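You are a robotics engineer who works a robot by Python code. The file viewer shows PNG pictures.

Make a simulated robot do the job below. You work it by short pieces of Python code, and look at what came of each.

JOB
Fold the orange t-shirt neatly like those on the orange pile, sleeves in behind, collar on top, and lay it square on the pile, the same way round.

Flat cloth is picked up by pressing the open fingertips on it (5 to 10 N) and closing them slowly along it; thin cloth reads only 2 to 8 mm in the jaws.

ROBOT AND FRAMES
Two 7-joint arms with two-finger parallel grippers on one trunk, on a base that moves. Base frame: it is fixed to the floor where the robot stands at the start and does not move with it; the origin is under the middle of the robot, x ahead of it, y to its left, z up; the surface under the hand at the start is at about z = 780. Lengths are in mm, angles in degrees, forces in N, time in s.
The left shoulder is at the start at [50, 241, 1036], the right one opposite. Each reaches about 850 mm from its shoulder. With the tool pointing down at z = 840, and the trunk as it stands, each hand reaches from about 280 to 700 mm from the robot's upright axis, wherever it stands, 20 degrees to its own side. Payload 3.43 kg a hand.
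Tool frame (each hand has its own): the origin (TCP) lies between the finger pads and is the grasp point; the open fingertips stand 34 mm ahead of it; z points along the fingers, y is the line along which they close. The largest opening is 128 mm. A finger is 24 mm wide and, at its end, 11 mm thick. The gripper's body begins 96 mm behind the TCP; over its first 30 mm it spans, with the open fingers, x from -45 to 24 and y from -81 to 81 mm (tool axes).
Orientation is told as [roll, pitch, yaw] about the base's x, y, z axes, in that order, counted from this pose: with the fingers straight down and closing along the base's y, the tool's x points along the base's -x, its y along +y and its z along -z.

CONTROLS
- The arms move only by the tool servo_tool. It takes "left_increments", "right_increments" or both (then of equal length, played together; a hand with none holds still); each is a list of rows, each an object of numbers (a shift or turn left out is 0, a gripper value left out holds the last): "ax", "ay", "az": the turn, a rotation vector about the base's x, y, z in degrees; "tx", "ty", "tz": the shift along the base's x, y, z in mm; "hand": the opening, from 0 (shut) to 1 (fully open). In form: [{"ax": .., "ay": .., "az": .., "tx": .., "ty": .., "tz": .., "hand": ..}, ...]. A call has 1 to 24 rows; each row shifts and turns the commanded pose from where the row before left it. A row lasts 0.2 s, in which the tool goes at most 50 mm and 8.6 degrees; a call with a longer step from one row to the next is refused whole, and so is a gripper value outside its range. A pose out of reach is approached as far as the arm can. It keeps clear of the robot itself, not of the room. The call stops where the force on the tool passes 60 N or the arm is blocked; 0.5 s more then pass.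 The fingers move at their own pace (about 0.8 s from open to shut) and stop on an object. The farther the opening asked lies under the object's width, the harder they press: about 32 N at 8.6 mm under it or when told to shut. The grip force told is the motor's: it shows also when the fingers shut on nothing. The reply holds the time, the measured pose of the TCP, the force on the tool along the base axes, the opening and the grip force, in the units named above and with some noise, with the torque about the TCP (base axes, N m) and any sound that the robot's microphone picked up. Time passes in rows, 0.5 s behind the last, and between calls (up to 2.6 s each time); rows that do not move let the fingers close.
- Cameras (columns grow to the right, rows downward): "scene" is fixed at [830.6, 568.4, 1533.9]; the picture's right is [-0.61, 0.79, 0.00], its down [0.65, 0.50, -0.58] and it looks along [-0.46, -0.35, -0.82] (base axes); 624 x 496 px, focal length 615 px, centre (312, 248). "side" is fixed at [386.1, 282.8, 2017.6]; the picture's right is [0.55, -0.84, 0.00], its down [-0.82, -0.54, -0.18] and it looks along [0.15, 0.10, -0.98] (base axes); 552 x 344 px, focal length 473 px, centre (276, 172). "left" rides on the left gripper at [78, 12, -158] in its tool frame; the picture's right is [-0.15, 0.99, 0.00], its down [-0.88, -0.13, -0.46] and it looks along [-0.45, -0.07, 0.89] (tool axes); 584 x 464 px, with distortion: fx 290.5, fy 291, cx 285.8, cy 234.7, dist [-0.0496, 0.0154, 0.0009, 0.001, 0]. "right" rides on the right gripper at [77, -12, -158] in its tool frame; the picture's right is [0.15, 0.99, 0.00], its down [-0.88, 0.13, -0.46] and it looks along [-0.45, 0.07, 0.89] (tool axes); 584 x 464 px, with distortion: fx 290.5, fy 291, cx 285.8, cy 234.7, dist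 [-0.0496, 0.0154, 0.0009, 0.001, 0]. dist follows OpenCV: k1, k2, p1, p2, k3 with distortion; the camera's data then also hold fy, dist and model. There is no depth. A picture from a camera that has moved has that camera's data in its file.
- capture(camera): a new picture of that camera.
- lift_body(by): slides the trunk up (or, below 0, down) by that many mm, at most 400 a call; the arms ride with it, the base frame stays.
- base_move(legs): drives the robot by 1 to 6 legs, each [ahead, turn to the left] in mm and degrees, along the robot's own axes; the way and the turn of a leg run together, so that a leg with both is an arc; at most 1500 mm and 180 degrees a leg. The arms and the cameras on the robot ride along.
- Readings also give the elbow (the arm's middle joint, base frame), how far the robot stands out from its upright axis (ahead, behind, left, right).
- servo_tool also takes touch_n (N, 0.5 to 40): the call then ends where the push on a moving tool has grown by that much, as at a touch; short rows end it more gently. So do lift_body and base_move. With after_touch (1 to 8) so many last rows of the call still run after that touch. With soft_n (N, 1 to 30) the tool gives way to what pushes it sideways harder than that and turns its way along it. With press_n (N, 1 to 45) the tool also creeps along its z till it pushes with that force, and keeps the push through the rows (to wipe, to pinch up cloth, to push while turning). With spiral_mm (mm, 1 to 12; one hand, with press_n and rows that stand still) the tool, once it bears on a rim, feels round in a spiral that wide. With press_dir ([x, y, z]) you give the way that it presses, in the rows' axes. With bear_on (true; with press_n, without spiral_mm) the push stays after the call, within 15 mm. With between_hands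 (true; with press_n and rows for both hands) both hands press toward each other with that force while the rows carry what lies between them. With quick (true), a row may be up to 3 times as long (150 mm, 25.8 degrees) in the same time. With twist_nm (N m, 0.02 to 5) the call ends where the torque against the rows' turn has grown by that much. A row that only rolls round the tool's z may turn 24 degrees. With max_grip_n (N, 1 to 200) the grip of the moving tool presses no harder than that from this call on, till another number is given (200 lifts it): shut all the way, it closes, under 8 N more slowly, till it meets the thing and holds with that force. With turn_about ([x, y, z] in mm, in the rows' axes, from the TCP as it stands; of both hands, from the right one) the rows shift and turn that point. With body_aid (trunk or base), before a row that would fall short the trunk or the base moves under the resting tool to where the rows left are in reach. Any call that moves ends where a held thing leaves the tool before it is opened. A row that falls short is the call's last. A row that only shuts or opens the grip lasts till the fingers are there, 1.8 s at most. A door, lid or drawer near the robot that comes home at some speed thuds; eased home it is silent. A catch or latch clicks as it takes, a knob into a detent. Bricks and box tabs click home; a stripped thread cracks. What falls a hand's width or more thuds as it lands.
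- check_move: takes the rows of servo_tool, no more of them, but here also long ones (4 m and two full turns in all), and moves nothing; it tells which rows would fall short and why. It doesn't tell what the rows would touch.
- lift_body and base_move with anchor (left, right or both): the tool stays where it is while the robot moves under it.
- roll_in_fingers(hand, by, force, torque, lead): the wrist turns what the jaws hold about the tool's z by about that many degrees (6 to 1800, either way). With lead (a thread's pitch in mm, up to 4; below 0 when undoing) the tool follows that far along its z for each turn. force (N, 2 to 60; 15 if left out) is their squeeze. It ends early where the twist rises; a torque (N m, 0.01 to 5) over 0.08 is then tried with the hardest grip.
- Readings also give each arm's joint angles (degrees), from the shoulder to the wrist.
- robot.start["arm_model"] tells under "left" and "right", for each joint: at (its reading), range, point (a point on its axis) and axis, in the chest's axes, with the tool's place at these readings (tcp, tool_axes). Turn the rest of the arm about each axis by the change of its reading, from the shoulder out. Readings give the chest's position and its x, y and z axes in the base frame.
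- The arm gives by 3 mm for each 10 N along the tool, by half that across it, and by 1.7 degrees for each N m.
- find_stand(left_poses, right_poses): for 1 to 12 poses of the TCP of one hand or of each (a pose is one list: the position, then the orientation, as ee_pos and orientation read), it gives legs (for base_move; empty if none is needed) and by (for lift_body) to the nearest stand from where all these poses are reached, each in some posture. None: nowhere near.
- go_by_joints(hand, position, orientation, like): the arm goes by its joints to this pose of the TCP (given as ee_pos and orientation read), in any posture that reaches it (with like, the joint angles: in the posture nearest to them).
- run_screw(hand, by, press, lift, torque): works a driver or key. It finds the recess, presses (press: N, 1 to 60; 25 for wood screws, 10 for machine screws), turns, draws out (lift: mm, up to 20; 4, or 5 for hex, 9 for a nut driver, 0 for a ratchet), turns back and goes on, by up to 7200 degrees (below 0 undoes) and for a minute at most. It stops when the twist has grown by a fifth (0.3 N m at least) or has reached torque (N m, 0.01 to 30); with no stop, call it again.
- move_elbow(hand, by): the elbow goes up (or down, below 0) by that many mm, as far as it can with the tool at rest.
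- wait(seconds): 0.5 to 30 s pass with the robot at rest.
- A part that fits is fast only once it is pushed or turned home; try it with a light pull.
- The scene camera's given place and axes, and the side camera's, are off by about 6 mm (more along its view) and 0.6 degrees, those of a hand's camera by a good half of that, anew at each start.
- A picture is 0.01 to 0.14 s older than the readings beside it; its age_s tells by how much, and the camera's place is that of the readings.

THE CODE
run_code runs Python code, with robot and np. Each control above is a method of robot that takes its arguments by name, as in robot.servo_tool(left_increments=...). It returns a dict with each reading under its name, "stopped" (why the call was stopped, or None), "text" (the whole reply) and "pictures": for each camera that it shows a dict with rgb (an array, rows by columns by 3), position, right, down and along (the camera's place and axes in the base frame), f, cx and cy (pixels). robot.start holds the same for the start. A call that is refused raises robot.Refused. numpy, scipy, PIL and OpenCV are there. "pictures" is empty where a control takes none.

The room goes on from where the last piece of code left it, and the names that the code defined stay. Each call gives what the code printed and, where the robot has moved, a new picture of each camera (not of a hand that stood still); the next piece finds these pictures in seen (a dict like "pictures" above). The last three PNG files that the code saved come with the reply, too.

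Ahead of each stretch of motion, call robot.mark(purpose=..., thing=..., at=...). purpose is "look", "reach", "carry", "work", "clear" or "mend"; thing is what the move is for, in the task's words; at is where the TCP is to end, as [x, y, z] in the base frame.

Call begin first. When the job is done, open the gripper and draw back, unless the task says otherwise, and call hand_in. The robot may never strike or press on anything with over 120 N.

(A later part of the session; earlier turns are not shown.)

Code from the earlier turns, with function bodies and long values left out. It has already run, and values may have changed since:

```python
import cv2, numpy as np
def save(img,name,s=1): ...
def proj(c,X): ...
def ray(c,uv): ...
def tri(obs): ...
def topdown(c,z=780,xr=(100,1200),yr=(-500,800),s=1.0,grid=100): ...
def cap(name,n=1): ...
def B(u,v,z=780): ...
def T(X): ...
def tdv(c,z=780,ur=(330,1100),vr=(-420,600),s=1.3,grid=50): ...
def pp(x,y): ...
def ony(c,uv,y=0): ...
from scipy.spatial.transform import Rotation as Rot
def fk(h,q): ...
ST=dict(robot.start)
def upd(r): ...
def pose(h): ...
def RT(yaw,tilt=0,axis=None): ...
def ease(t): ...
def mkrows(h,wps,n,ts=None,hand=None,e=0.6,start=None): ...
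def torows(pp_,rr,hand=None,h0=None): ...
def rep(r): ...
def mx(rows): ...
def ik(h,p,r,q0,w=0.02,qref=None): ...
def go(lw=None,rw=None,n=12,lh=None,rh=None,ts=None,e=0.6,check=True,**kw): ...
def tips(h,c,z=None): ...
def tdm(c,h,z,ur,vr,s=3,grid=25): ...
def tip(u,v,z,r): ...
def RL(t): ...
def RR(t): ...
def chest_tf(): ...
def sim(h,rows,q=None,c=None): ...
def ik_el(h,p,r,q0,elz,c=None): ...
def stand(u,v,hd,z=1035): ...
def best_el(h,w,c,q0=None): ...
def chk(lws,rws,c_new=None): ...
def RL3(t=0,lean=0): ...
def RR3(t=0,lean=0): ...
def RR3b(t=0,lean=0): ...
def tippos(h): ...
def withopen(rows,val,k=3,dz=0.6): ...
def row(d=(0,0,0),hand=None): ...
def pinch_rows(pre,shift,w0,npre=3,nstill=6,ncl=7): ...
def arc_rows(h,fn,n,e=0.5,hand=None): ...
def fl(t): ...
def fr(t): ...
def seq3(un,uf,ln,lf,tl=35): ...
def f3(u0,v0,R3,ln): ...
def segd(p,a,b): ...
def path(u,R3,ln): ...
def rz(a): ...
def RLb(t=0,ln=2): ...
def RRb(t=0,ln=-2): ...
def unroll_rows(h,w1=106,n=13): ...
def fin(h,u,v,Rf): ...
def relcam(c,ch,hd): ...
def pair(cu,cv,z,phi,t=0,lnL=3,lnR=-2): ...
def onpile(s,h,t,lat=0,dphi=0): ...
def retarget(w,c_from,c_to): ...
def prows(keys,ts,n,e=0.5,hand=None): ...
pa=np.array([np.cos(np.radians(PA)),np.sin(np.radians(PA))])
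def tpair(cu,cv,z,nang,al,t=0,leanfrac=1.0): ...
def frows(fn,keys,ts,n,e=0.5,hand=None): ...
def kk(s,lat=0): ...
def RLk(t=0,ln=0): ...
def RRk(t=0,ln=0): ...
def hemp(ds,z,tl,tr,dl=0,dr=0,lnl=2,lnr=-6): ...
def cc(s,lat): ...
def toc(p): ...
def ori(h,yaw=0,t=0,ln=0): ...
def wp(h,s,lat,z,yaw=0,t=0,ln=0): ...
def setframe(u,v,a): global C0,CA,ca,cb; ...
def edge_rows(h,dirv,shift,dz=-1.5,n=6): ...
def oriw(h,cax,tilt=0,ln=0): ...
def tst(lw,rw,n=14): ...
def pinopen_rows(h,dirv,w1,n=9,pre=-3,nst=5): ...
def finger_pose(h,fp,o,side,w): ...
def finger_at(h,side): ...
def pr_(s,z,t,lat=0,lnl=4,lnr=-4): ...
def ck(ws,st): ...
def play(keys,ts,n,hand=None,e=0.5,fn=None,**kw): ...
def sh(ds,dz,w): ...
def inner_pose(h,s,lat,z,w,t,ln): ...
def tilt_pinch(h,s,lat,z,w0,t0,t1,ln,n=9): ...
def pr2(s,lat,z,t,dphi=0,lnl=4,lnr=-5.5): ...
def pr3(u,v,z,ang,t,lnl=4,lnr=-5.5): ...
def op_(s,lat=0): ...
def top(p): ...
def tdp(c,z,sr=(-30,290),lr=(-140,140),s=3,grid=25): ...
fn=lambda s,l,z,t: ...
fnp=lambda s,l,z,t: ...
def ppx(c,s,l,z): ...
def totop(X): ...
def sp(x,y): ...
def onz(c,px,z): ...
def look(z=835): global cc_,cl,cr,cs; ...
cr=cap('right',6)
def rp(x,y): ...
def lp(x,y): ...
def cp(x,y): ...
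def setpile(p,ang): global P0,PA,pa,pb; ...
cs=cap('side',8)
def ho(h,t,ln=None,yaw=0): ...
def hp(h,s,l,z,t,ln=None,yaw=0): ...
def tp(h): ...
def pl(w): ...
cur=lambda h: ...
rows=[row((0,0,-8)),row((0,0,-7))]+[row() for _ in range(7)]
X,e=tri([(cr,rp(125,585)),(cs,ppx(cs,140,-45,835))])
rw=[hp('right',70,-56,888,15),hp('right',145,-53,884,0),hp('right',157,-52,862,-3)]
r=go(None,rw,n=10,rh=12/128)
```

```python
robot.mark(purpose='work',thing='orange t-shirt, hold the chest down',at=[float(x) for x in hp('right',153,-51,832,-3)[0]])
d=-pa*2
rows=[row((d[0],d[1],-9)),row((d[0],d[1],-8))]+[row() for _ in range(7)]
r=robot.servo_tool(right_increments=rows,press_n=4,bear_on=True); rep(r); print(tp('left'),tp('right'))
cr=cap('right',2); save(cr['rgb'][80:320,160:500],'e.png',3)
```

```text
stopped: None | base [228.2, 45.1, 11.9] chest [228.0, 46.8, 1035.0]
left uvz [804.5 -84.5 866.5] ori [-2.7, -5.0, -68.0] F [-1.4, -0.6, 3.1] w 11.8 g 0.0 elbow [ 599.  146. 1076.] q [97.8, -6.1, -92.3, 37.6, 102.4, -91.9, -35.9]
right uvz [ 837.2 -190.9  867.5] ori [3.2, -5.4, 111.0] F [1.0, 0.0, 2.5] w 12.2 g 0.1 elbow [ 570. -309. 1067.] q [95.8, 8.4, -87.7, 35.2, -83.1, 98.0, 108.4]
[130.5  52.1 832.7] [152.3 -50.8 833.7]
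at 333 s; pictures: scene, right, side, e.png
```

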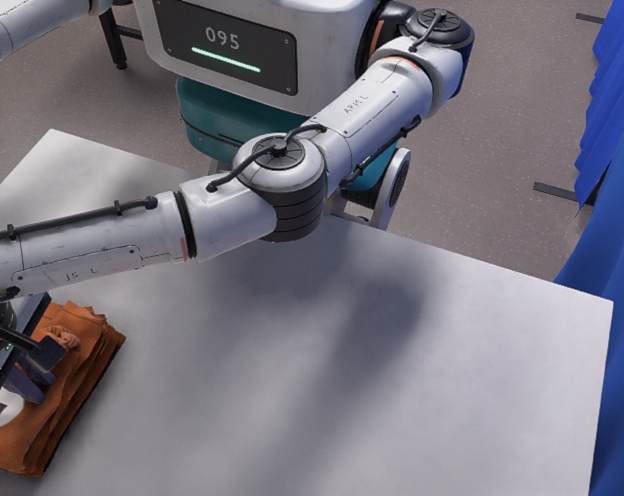

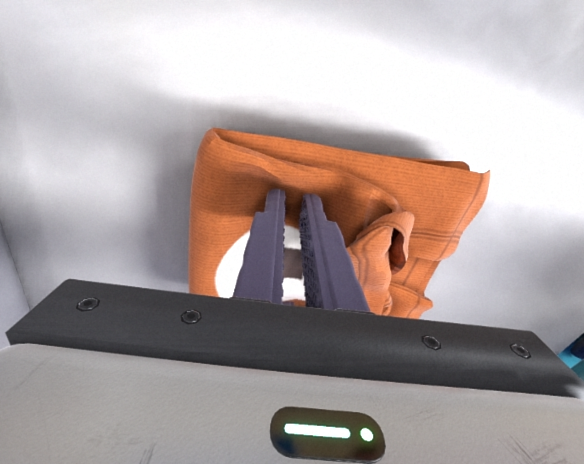

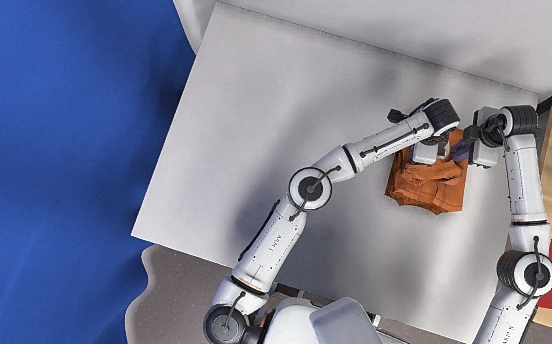

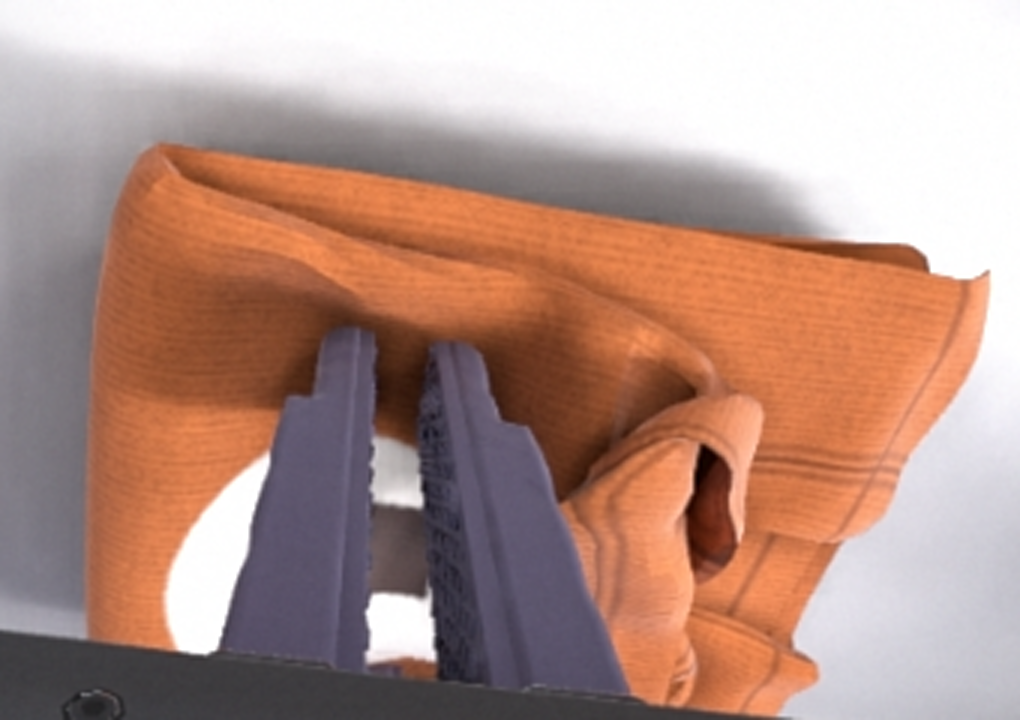

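```python
def sweep(h,ws,ts_,ln,yaws=None,dz=0):
    fp=finger_at(h,pa); p0,r0=pose(h); w0=ST[h+'_grip_width']
    yaws=np.zeros(len(ws)) if yaws is None else yaws
    K=[finger_pose(h,fp+np.array([0,0,dz]),ho(h,t,ln,y),pa,w) for w,t,y in zip(ws,ts_,yaws)]
    return torows(np.array([p0]+[k[0] for k in K]),Rot.concatenate([r0]+[k[1] for k in K]),np.array(ws)/128)
ws=np.linspace(12,88,12)[1:]; tt=np.interp(ws,[12,50,88,126],[-3,-6,-4,-0.5])
L=sweep('left',ws,tt,5)+[row()]; Rr=sweep('right',ws,tt,-5.5)+[row()]
t=robot.check_move(left_increments=L,right_increments=Rr)['text']; print(t[:300])
if 'every row' in t:
    robot.mark(purpose='work',thing='orange t-shirt, sweep the collar flat',at=[float(x) for x in hp('left',73,52,834,-1,5)[0]])
    r=robot.servo_tool(left_increments=L,right_increments=Rr,press_n=4.5,bear_on=True); rep(r)
    for h in('left','right'): print(h,top(finger_at(h,pa)).round(1),finger_at(h,pa)[2].round(1),top(finger_at(h,-pa)).round(1),finger_at(h,-pa)[2].round(1))
    look()
```

```text
every row is in reach
stopped: None | base [228.2, 45.1, 11.9] chest [227.9, 46.8, 1035.0]
left uvz [767.3 -89.  869. ] ori [-3.9, -5.2, -68.2] F [-0.8, -0.1, 4.0] w 87.4 g 0.0 elbow [ 604.  175. 1078.] q [97.9, -0.4, -90.5, 52.7, 102.5, -91.5, -26.5]
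right uvz [ 800.7 -194.5  868.8] ori [3.5, -5.5, 111.2] F [2.9, 1.6, 1.7] w 88.2 g 1.0 elbow [ 558. -362. 1065.] q [95.5, 18.5, -86.7, 55.5, -82.0, 97.6, 118.6]
left [141.3  51.1] 831.9 [43.2 51.3] 838.6
right [164.9 -50.7] 832.0 [ 65.9 -50.7] 838.0
at 337 s; pictures: scene, right, left, side, a.png, c.png
```

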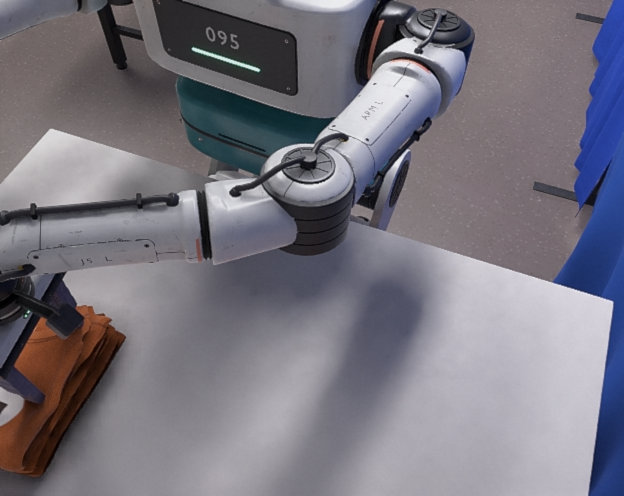

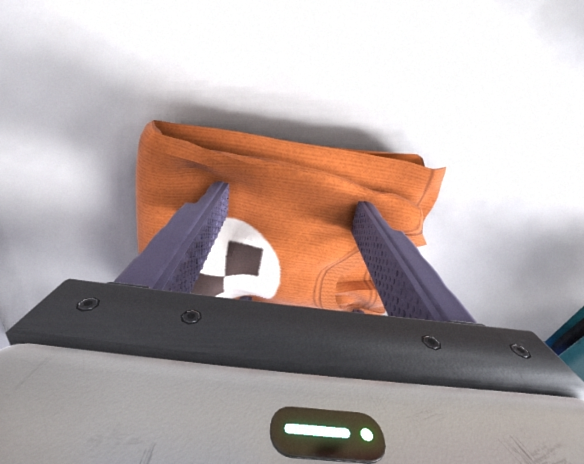

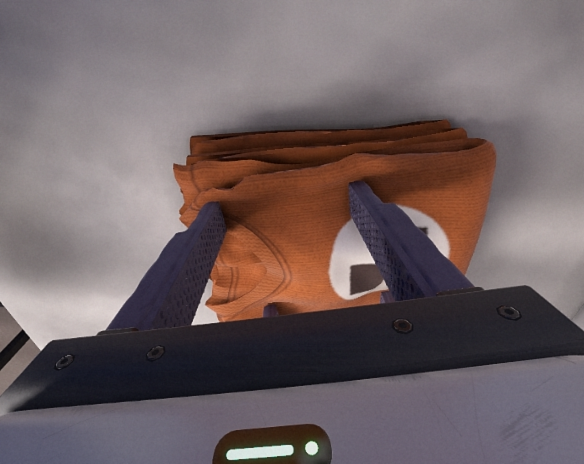

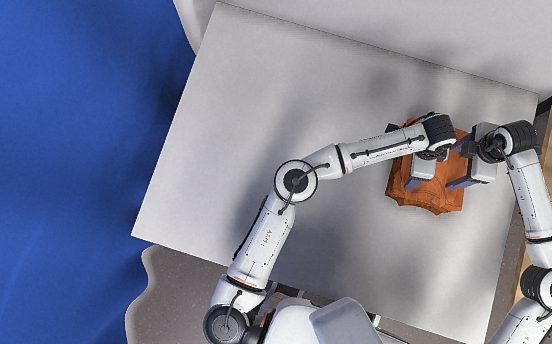

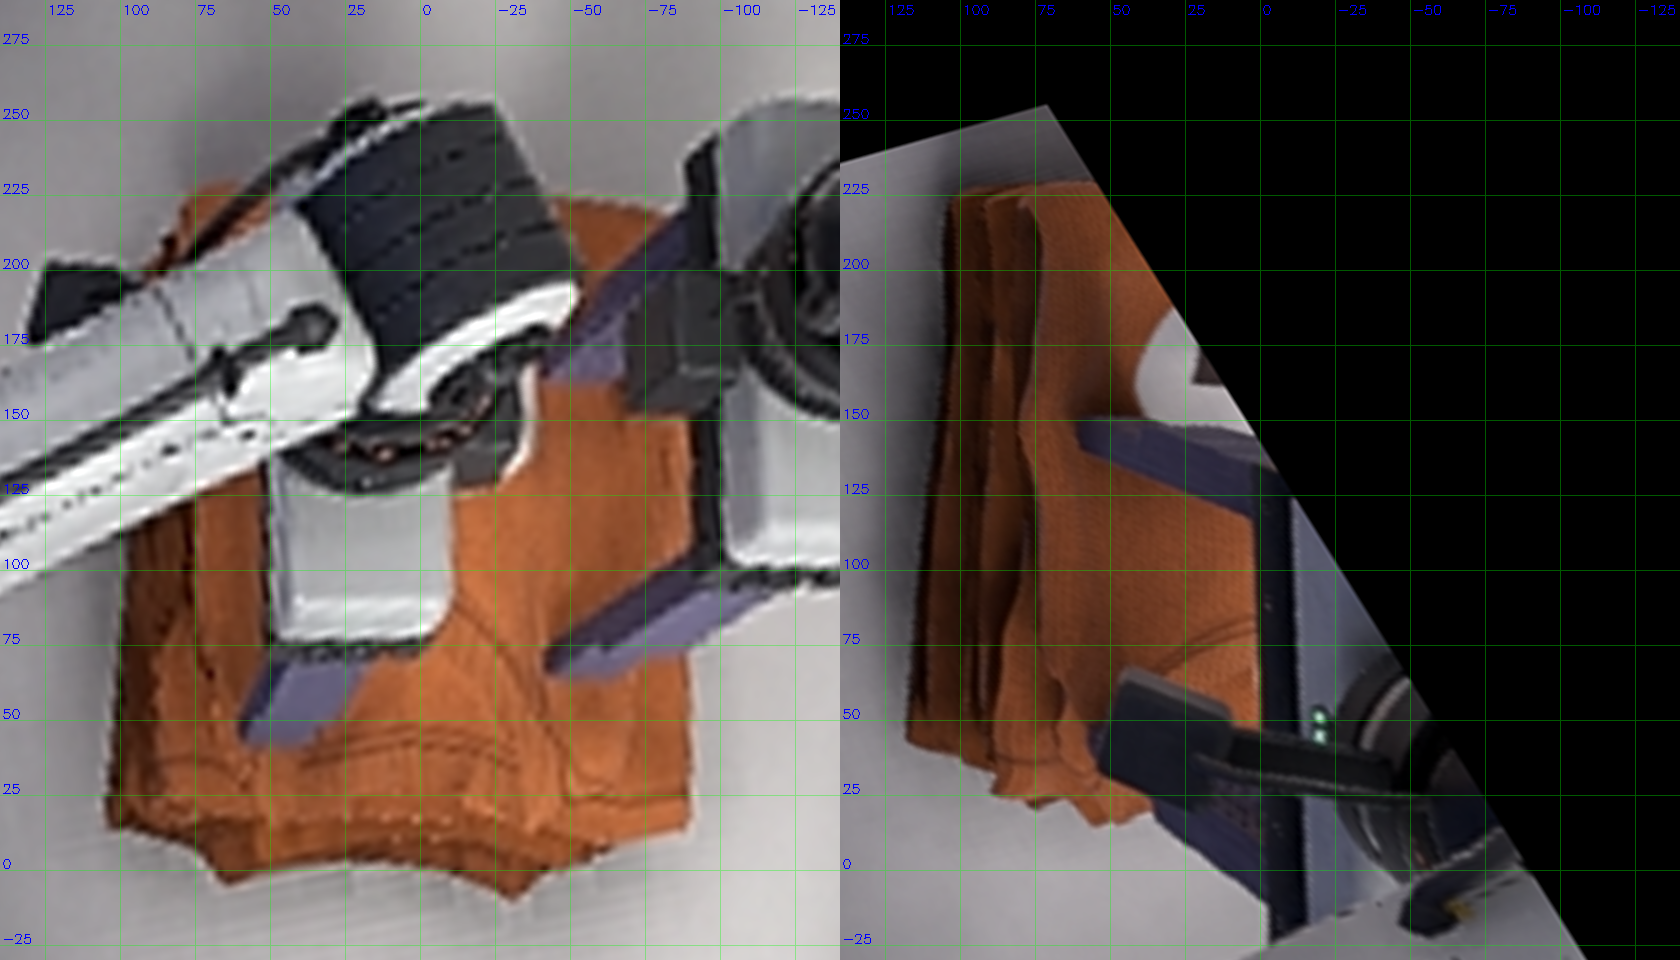

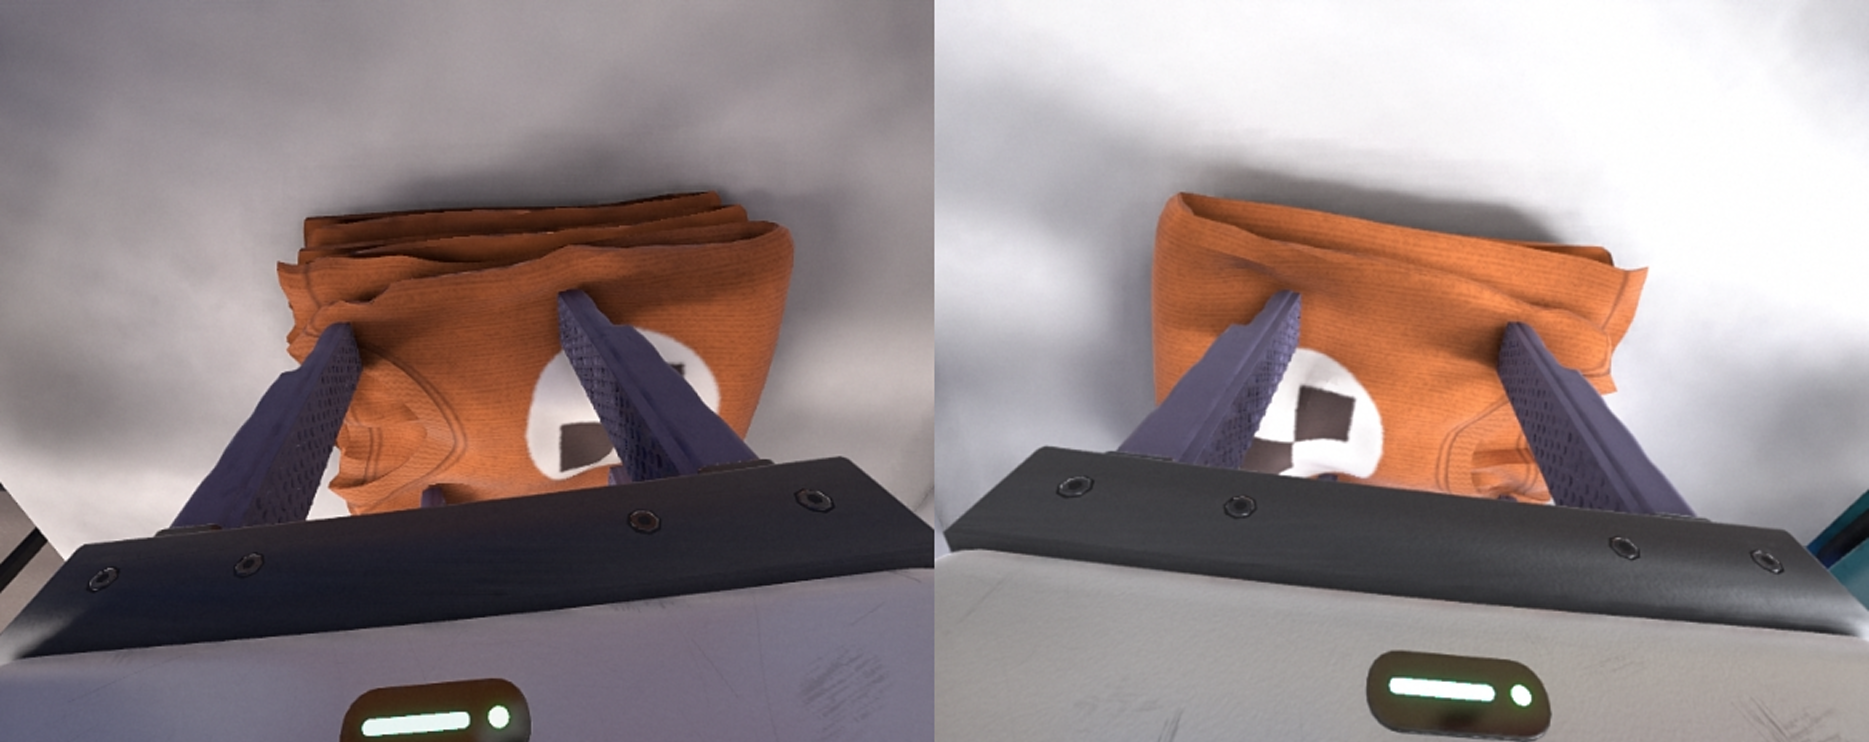

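```python
cl=cap('left',6); cr=cap('right',6); cs=cap('side',8)
save(cl['rgb'][125:330,160:400],'f1.png',5)
save(cr['rgb'][125:330,230:470],'f2.png',5)
save(np.hstack([tdp(cl,838,sr=(-20,240),lr=(-110,110),s=3.5),tdp(cr,838,sr=(-20,240),lr=(-110,110),s=3.5)]),'f3.png')
```

```text
at 337 s; pictures: f1.png, f2.png, f3.png
```

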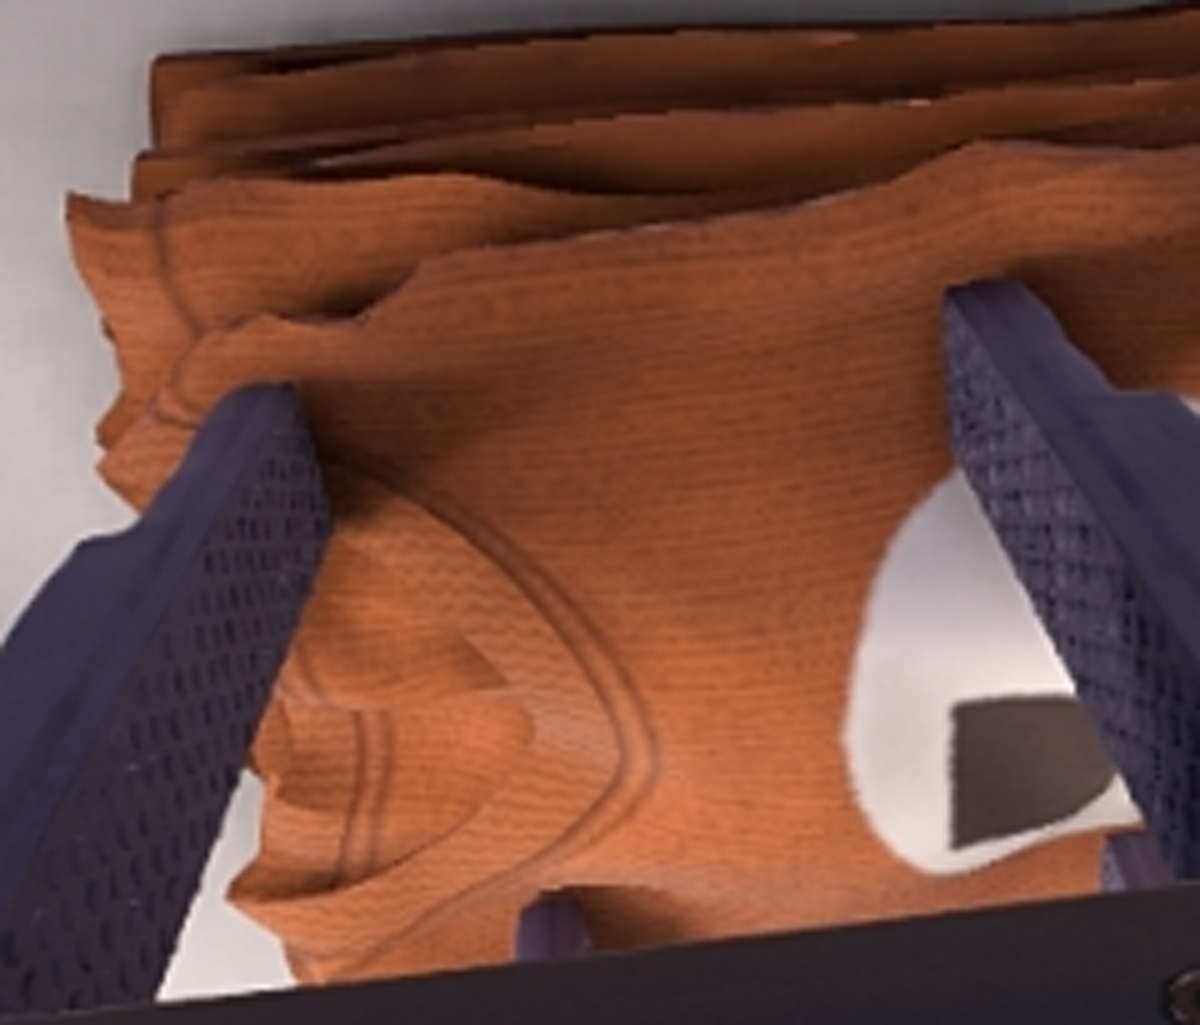

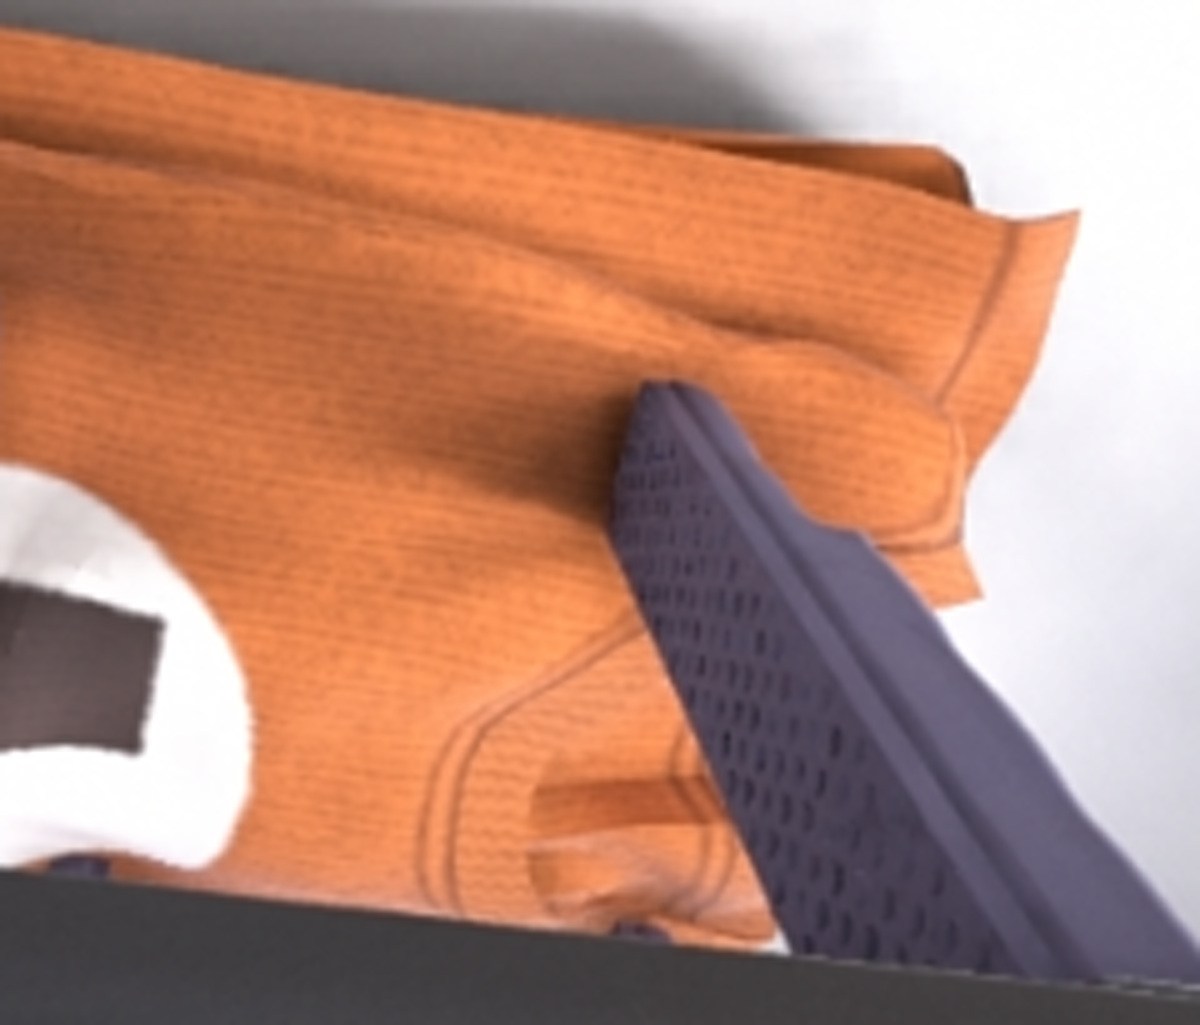

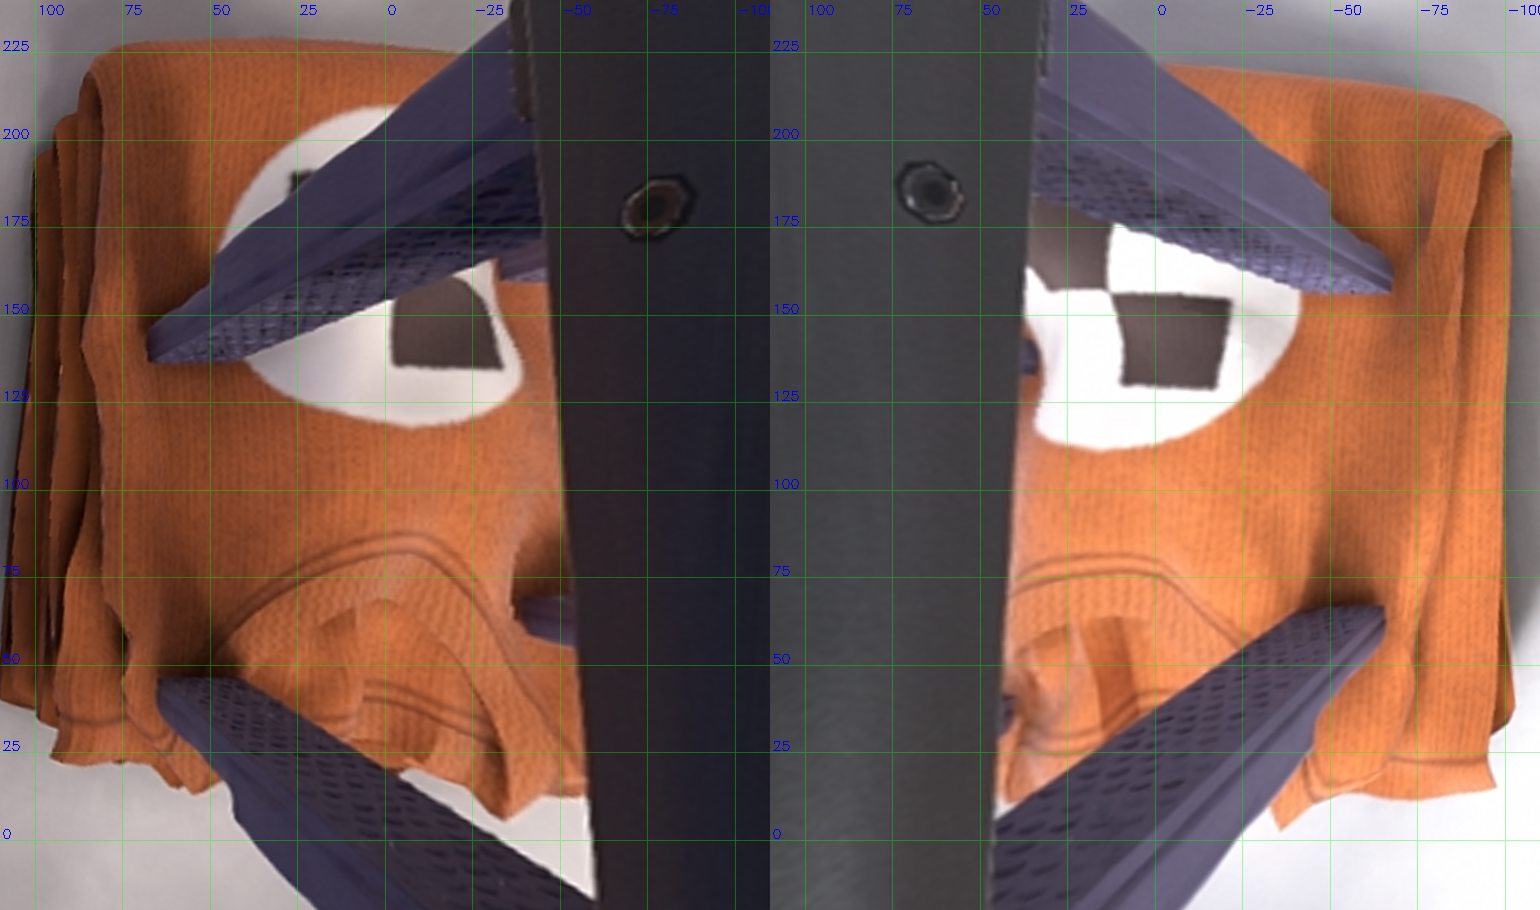

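```python
n=7; f_=np.linspace(0,1,n+1)[1:]
L=sweep('left',87.4+f_*(109-87.4),np.interp(f_,[0,0.4,1],[-4,-1.6,-1.0]),5,-7*f_)+[row()]
Rr=sweep('right',88.2+f_*(126-88.2),np.interp(f_,[0,0.4,1],[-3.5,-2.0,-1.0]),-5.5,7*f_)+[row()]
t=robot.check_move(left_increments=L,right_increments=Rr)['text']; print(t[:300])
if 'every row' in t:
    robot.mark(purpose='work',thing='orange t-shirt, spread the shoulders',at=[float(x) for x in hp('left',82,58,833,-1,5)[0]])
    r=robot.servo_tool(left_increments=L,right_increments=Rr,press_n=4.5,bear_on=True); rep(r)
    for h in('left','right'): print(h,top(finger_at(h,pa)).round(1),finger_at(h,pa)[2].round(1),top(finger_at(h,-pa)).round(1),finger_at(h,-pa)[2].round(1))
    look()
    save(np.hstack([tdp(cl,838,sr=(-20,240),lr=(-110,110),s=3.5),tdp(cr,838,sr=(-20,240),lr=(-110,110),s=3.5)]),'f3.png')
```

```text
every row is in reach
stopped: None | base [228.3, 45.1, 11.9] chest [228.1, 46.7, 1035.0]
left uvz [755.5 -83.3 866.4] ori [-1.0, -4.8, -75.2] F [-0.7, -0.5, 3.9] w 108.7 g 0.0 elbow [ 606.  193. 1079.] q [98.1, 3.0, -90.5, 61.4, 100.4, -90.1, -28.2]
right uvz [ 782.7 -204.5  866.5] ori [0.8, -5.3, 118.4] F [2.6, 0.8, 3.2] w 126.5 g 0.4 elbow [ 545. -393. 1062.] q [95.1, 24.7, -86.2, 66.7, -82.8, 95.7, 116.2]
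left [141.9  51.3] 831.5 [23.1 65.5] 833.6
right [166.  -50.8] 831.7 [ 29.5 -67.3] 833.6
at 339 s; pictures: scene, right, left, side, a.png, c.png, f3.png
```

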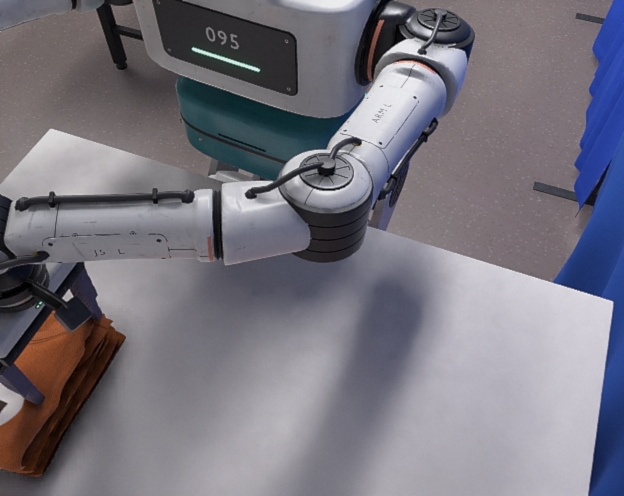

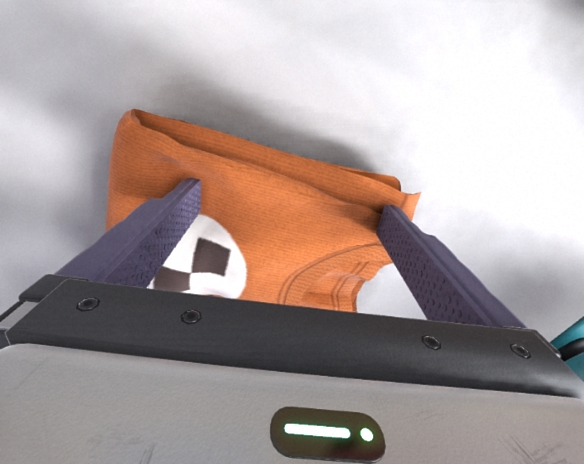

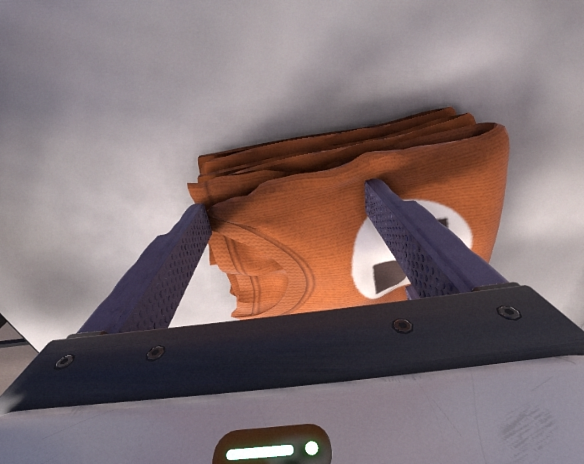

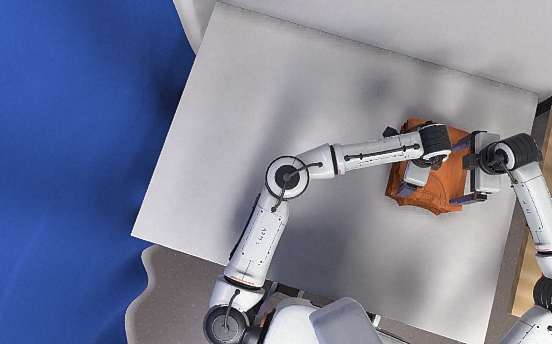

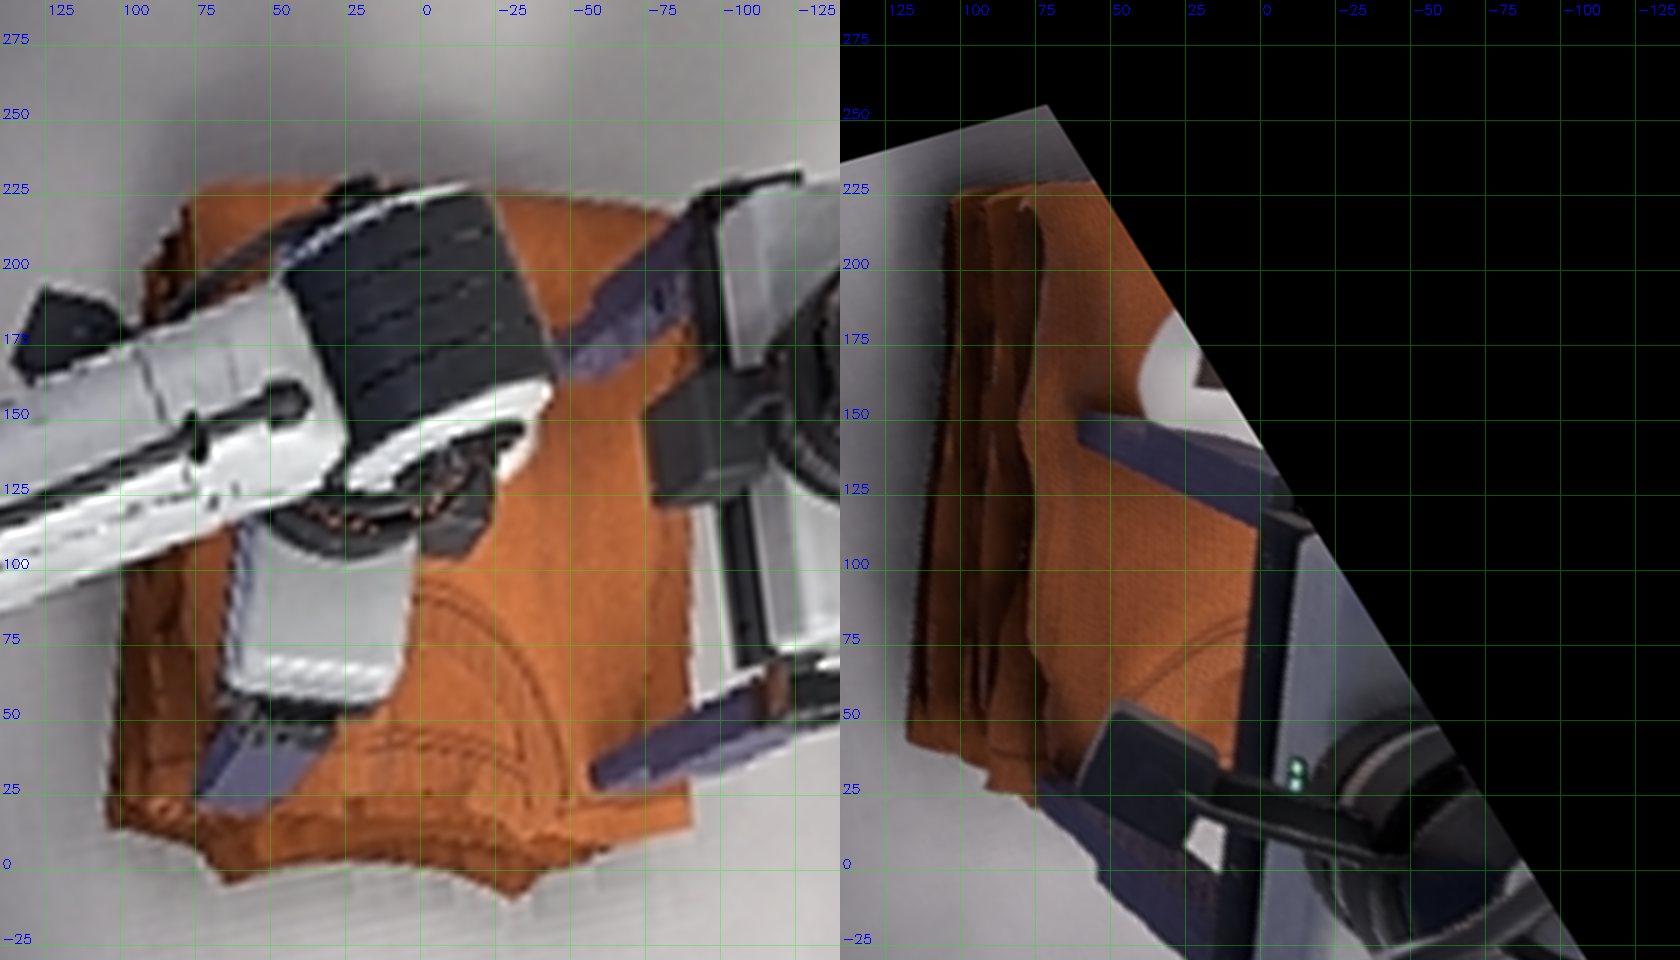

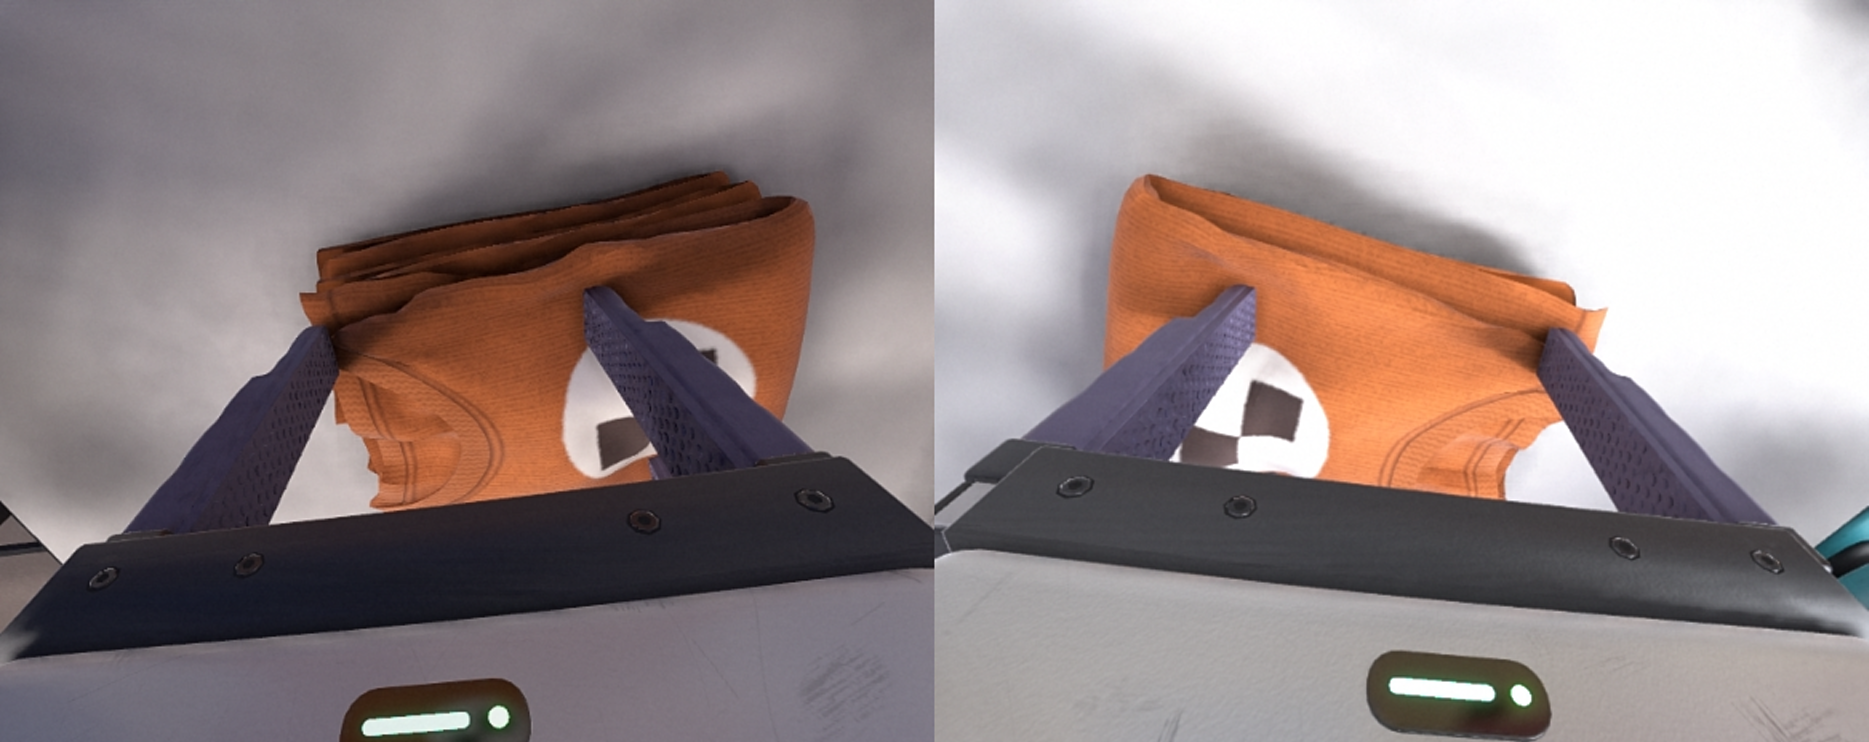

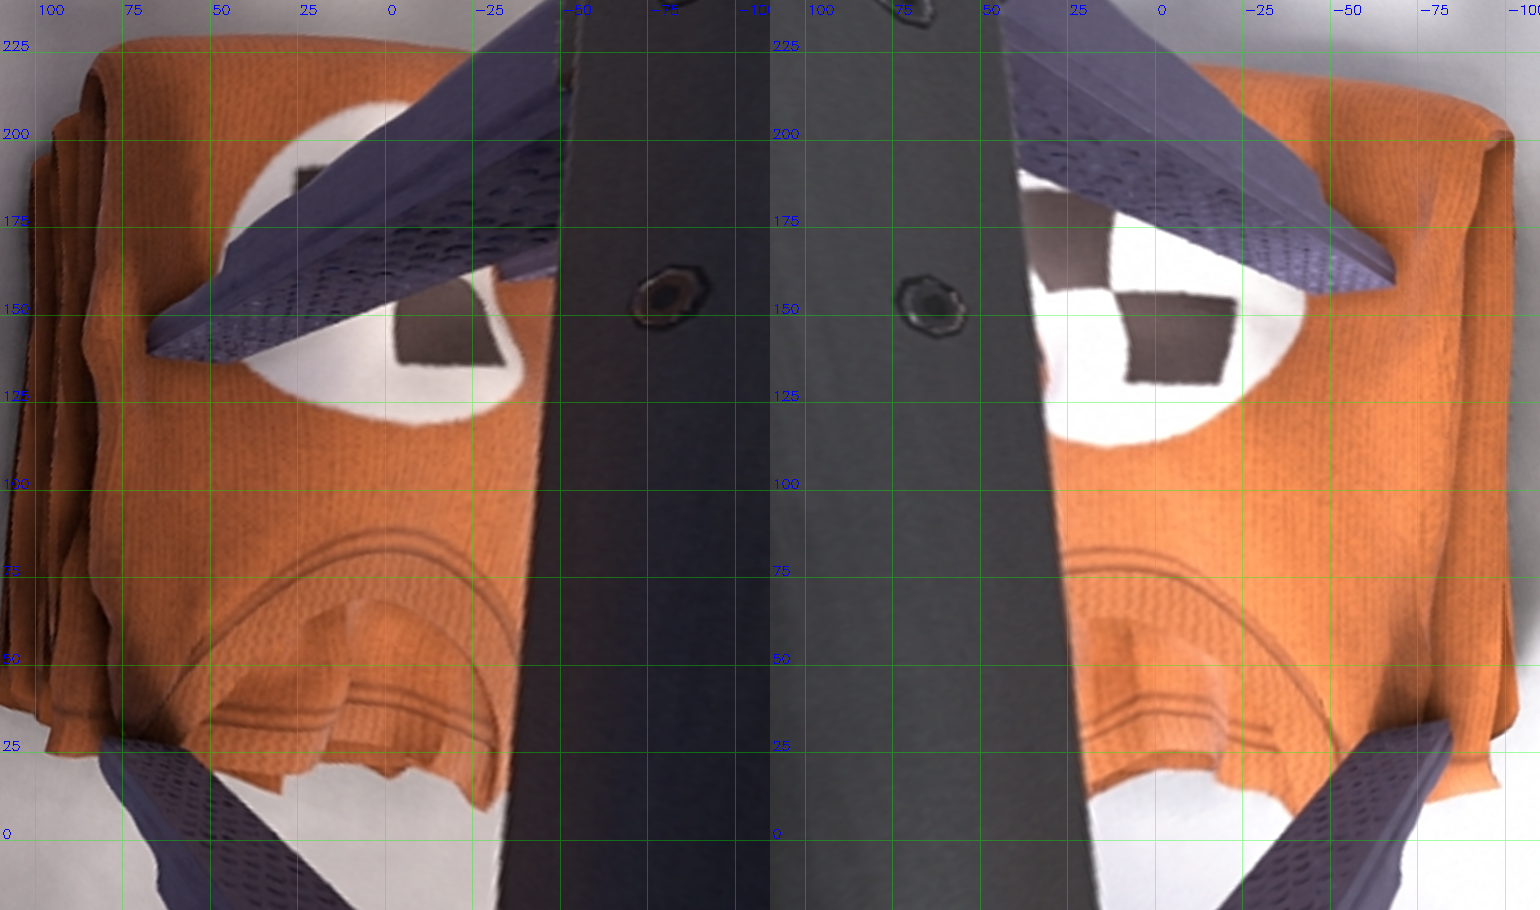

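```python
l0=tp('left'); r0_=tp('right')
lw=[hp('left',l0[0],l0[1],865,-1,5,-7),hp('left',60,110,915,8,8,-7),hp('left',20,185,945,18,14,-7)]
rw=[hp('right',r0_[0],r0_[1],865,-1,-5.5,7),hp('right',70,-90,915,8,-8,7),hp('right',20,-135,945,18,-12,7)]
robot.mark(purpose='clear',thing='orange t-shirt on the pile',at=[float(x) for x in lw[-1][0]])
r=go(lw,rw,n=12,ts=[0.3,0.65,1],lh=1,rh=1)
cs=cap('side',8); cc_=cap('scene',8); cl=cap('left',4); cr=cap('right',4)
save(np.hstack([tdp(cs,838),tdp(cc_,838)]),'g1.png')
save(np.hstack([cl['rgb'],cr['rgb']]),'g2.png',1.6)
save(cc_['rgb'][270:490,0:150],'g3.png',5)
```

```text
[array([29.1,  3.2]), array([24.4,  3. ])]
stopped: None | base [228.2, 45.1, 11.9] chest [228.6, 46.8, 1034.7]
left uvz [669.8  42.  973.5] ori [18.2, -13.3, -80.1] F [0.0, -1.4, 0.1] w 127.7 g 0.0 elbow [ 548.  388. 1118.] q [108.6, 40.3, -80.4, 115.3, 97.8, -85.9, -12.1]
right uvz [ 702.  -293.8  973.7] ori [-17.9, -11.5, 122.2] F [0.4, -0.5, 0.4] w 126.2 g 0.0 elbow [ 427. -525. 1074.] q [100.5, 57.4, -74.3, 100.0, -77.0, 91.9, 117.5]
at 342 s; pictures: scene, right, left, side, g1.png, g2.png, g3.png
```

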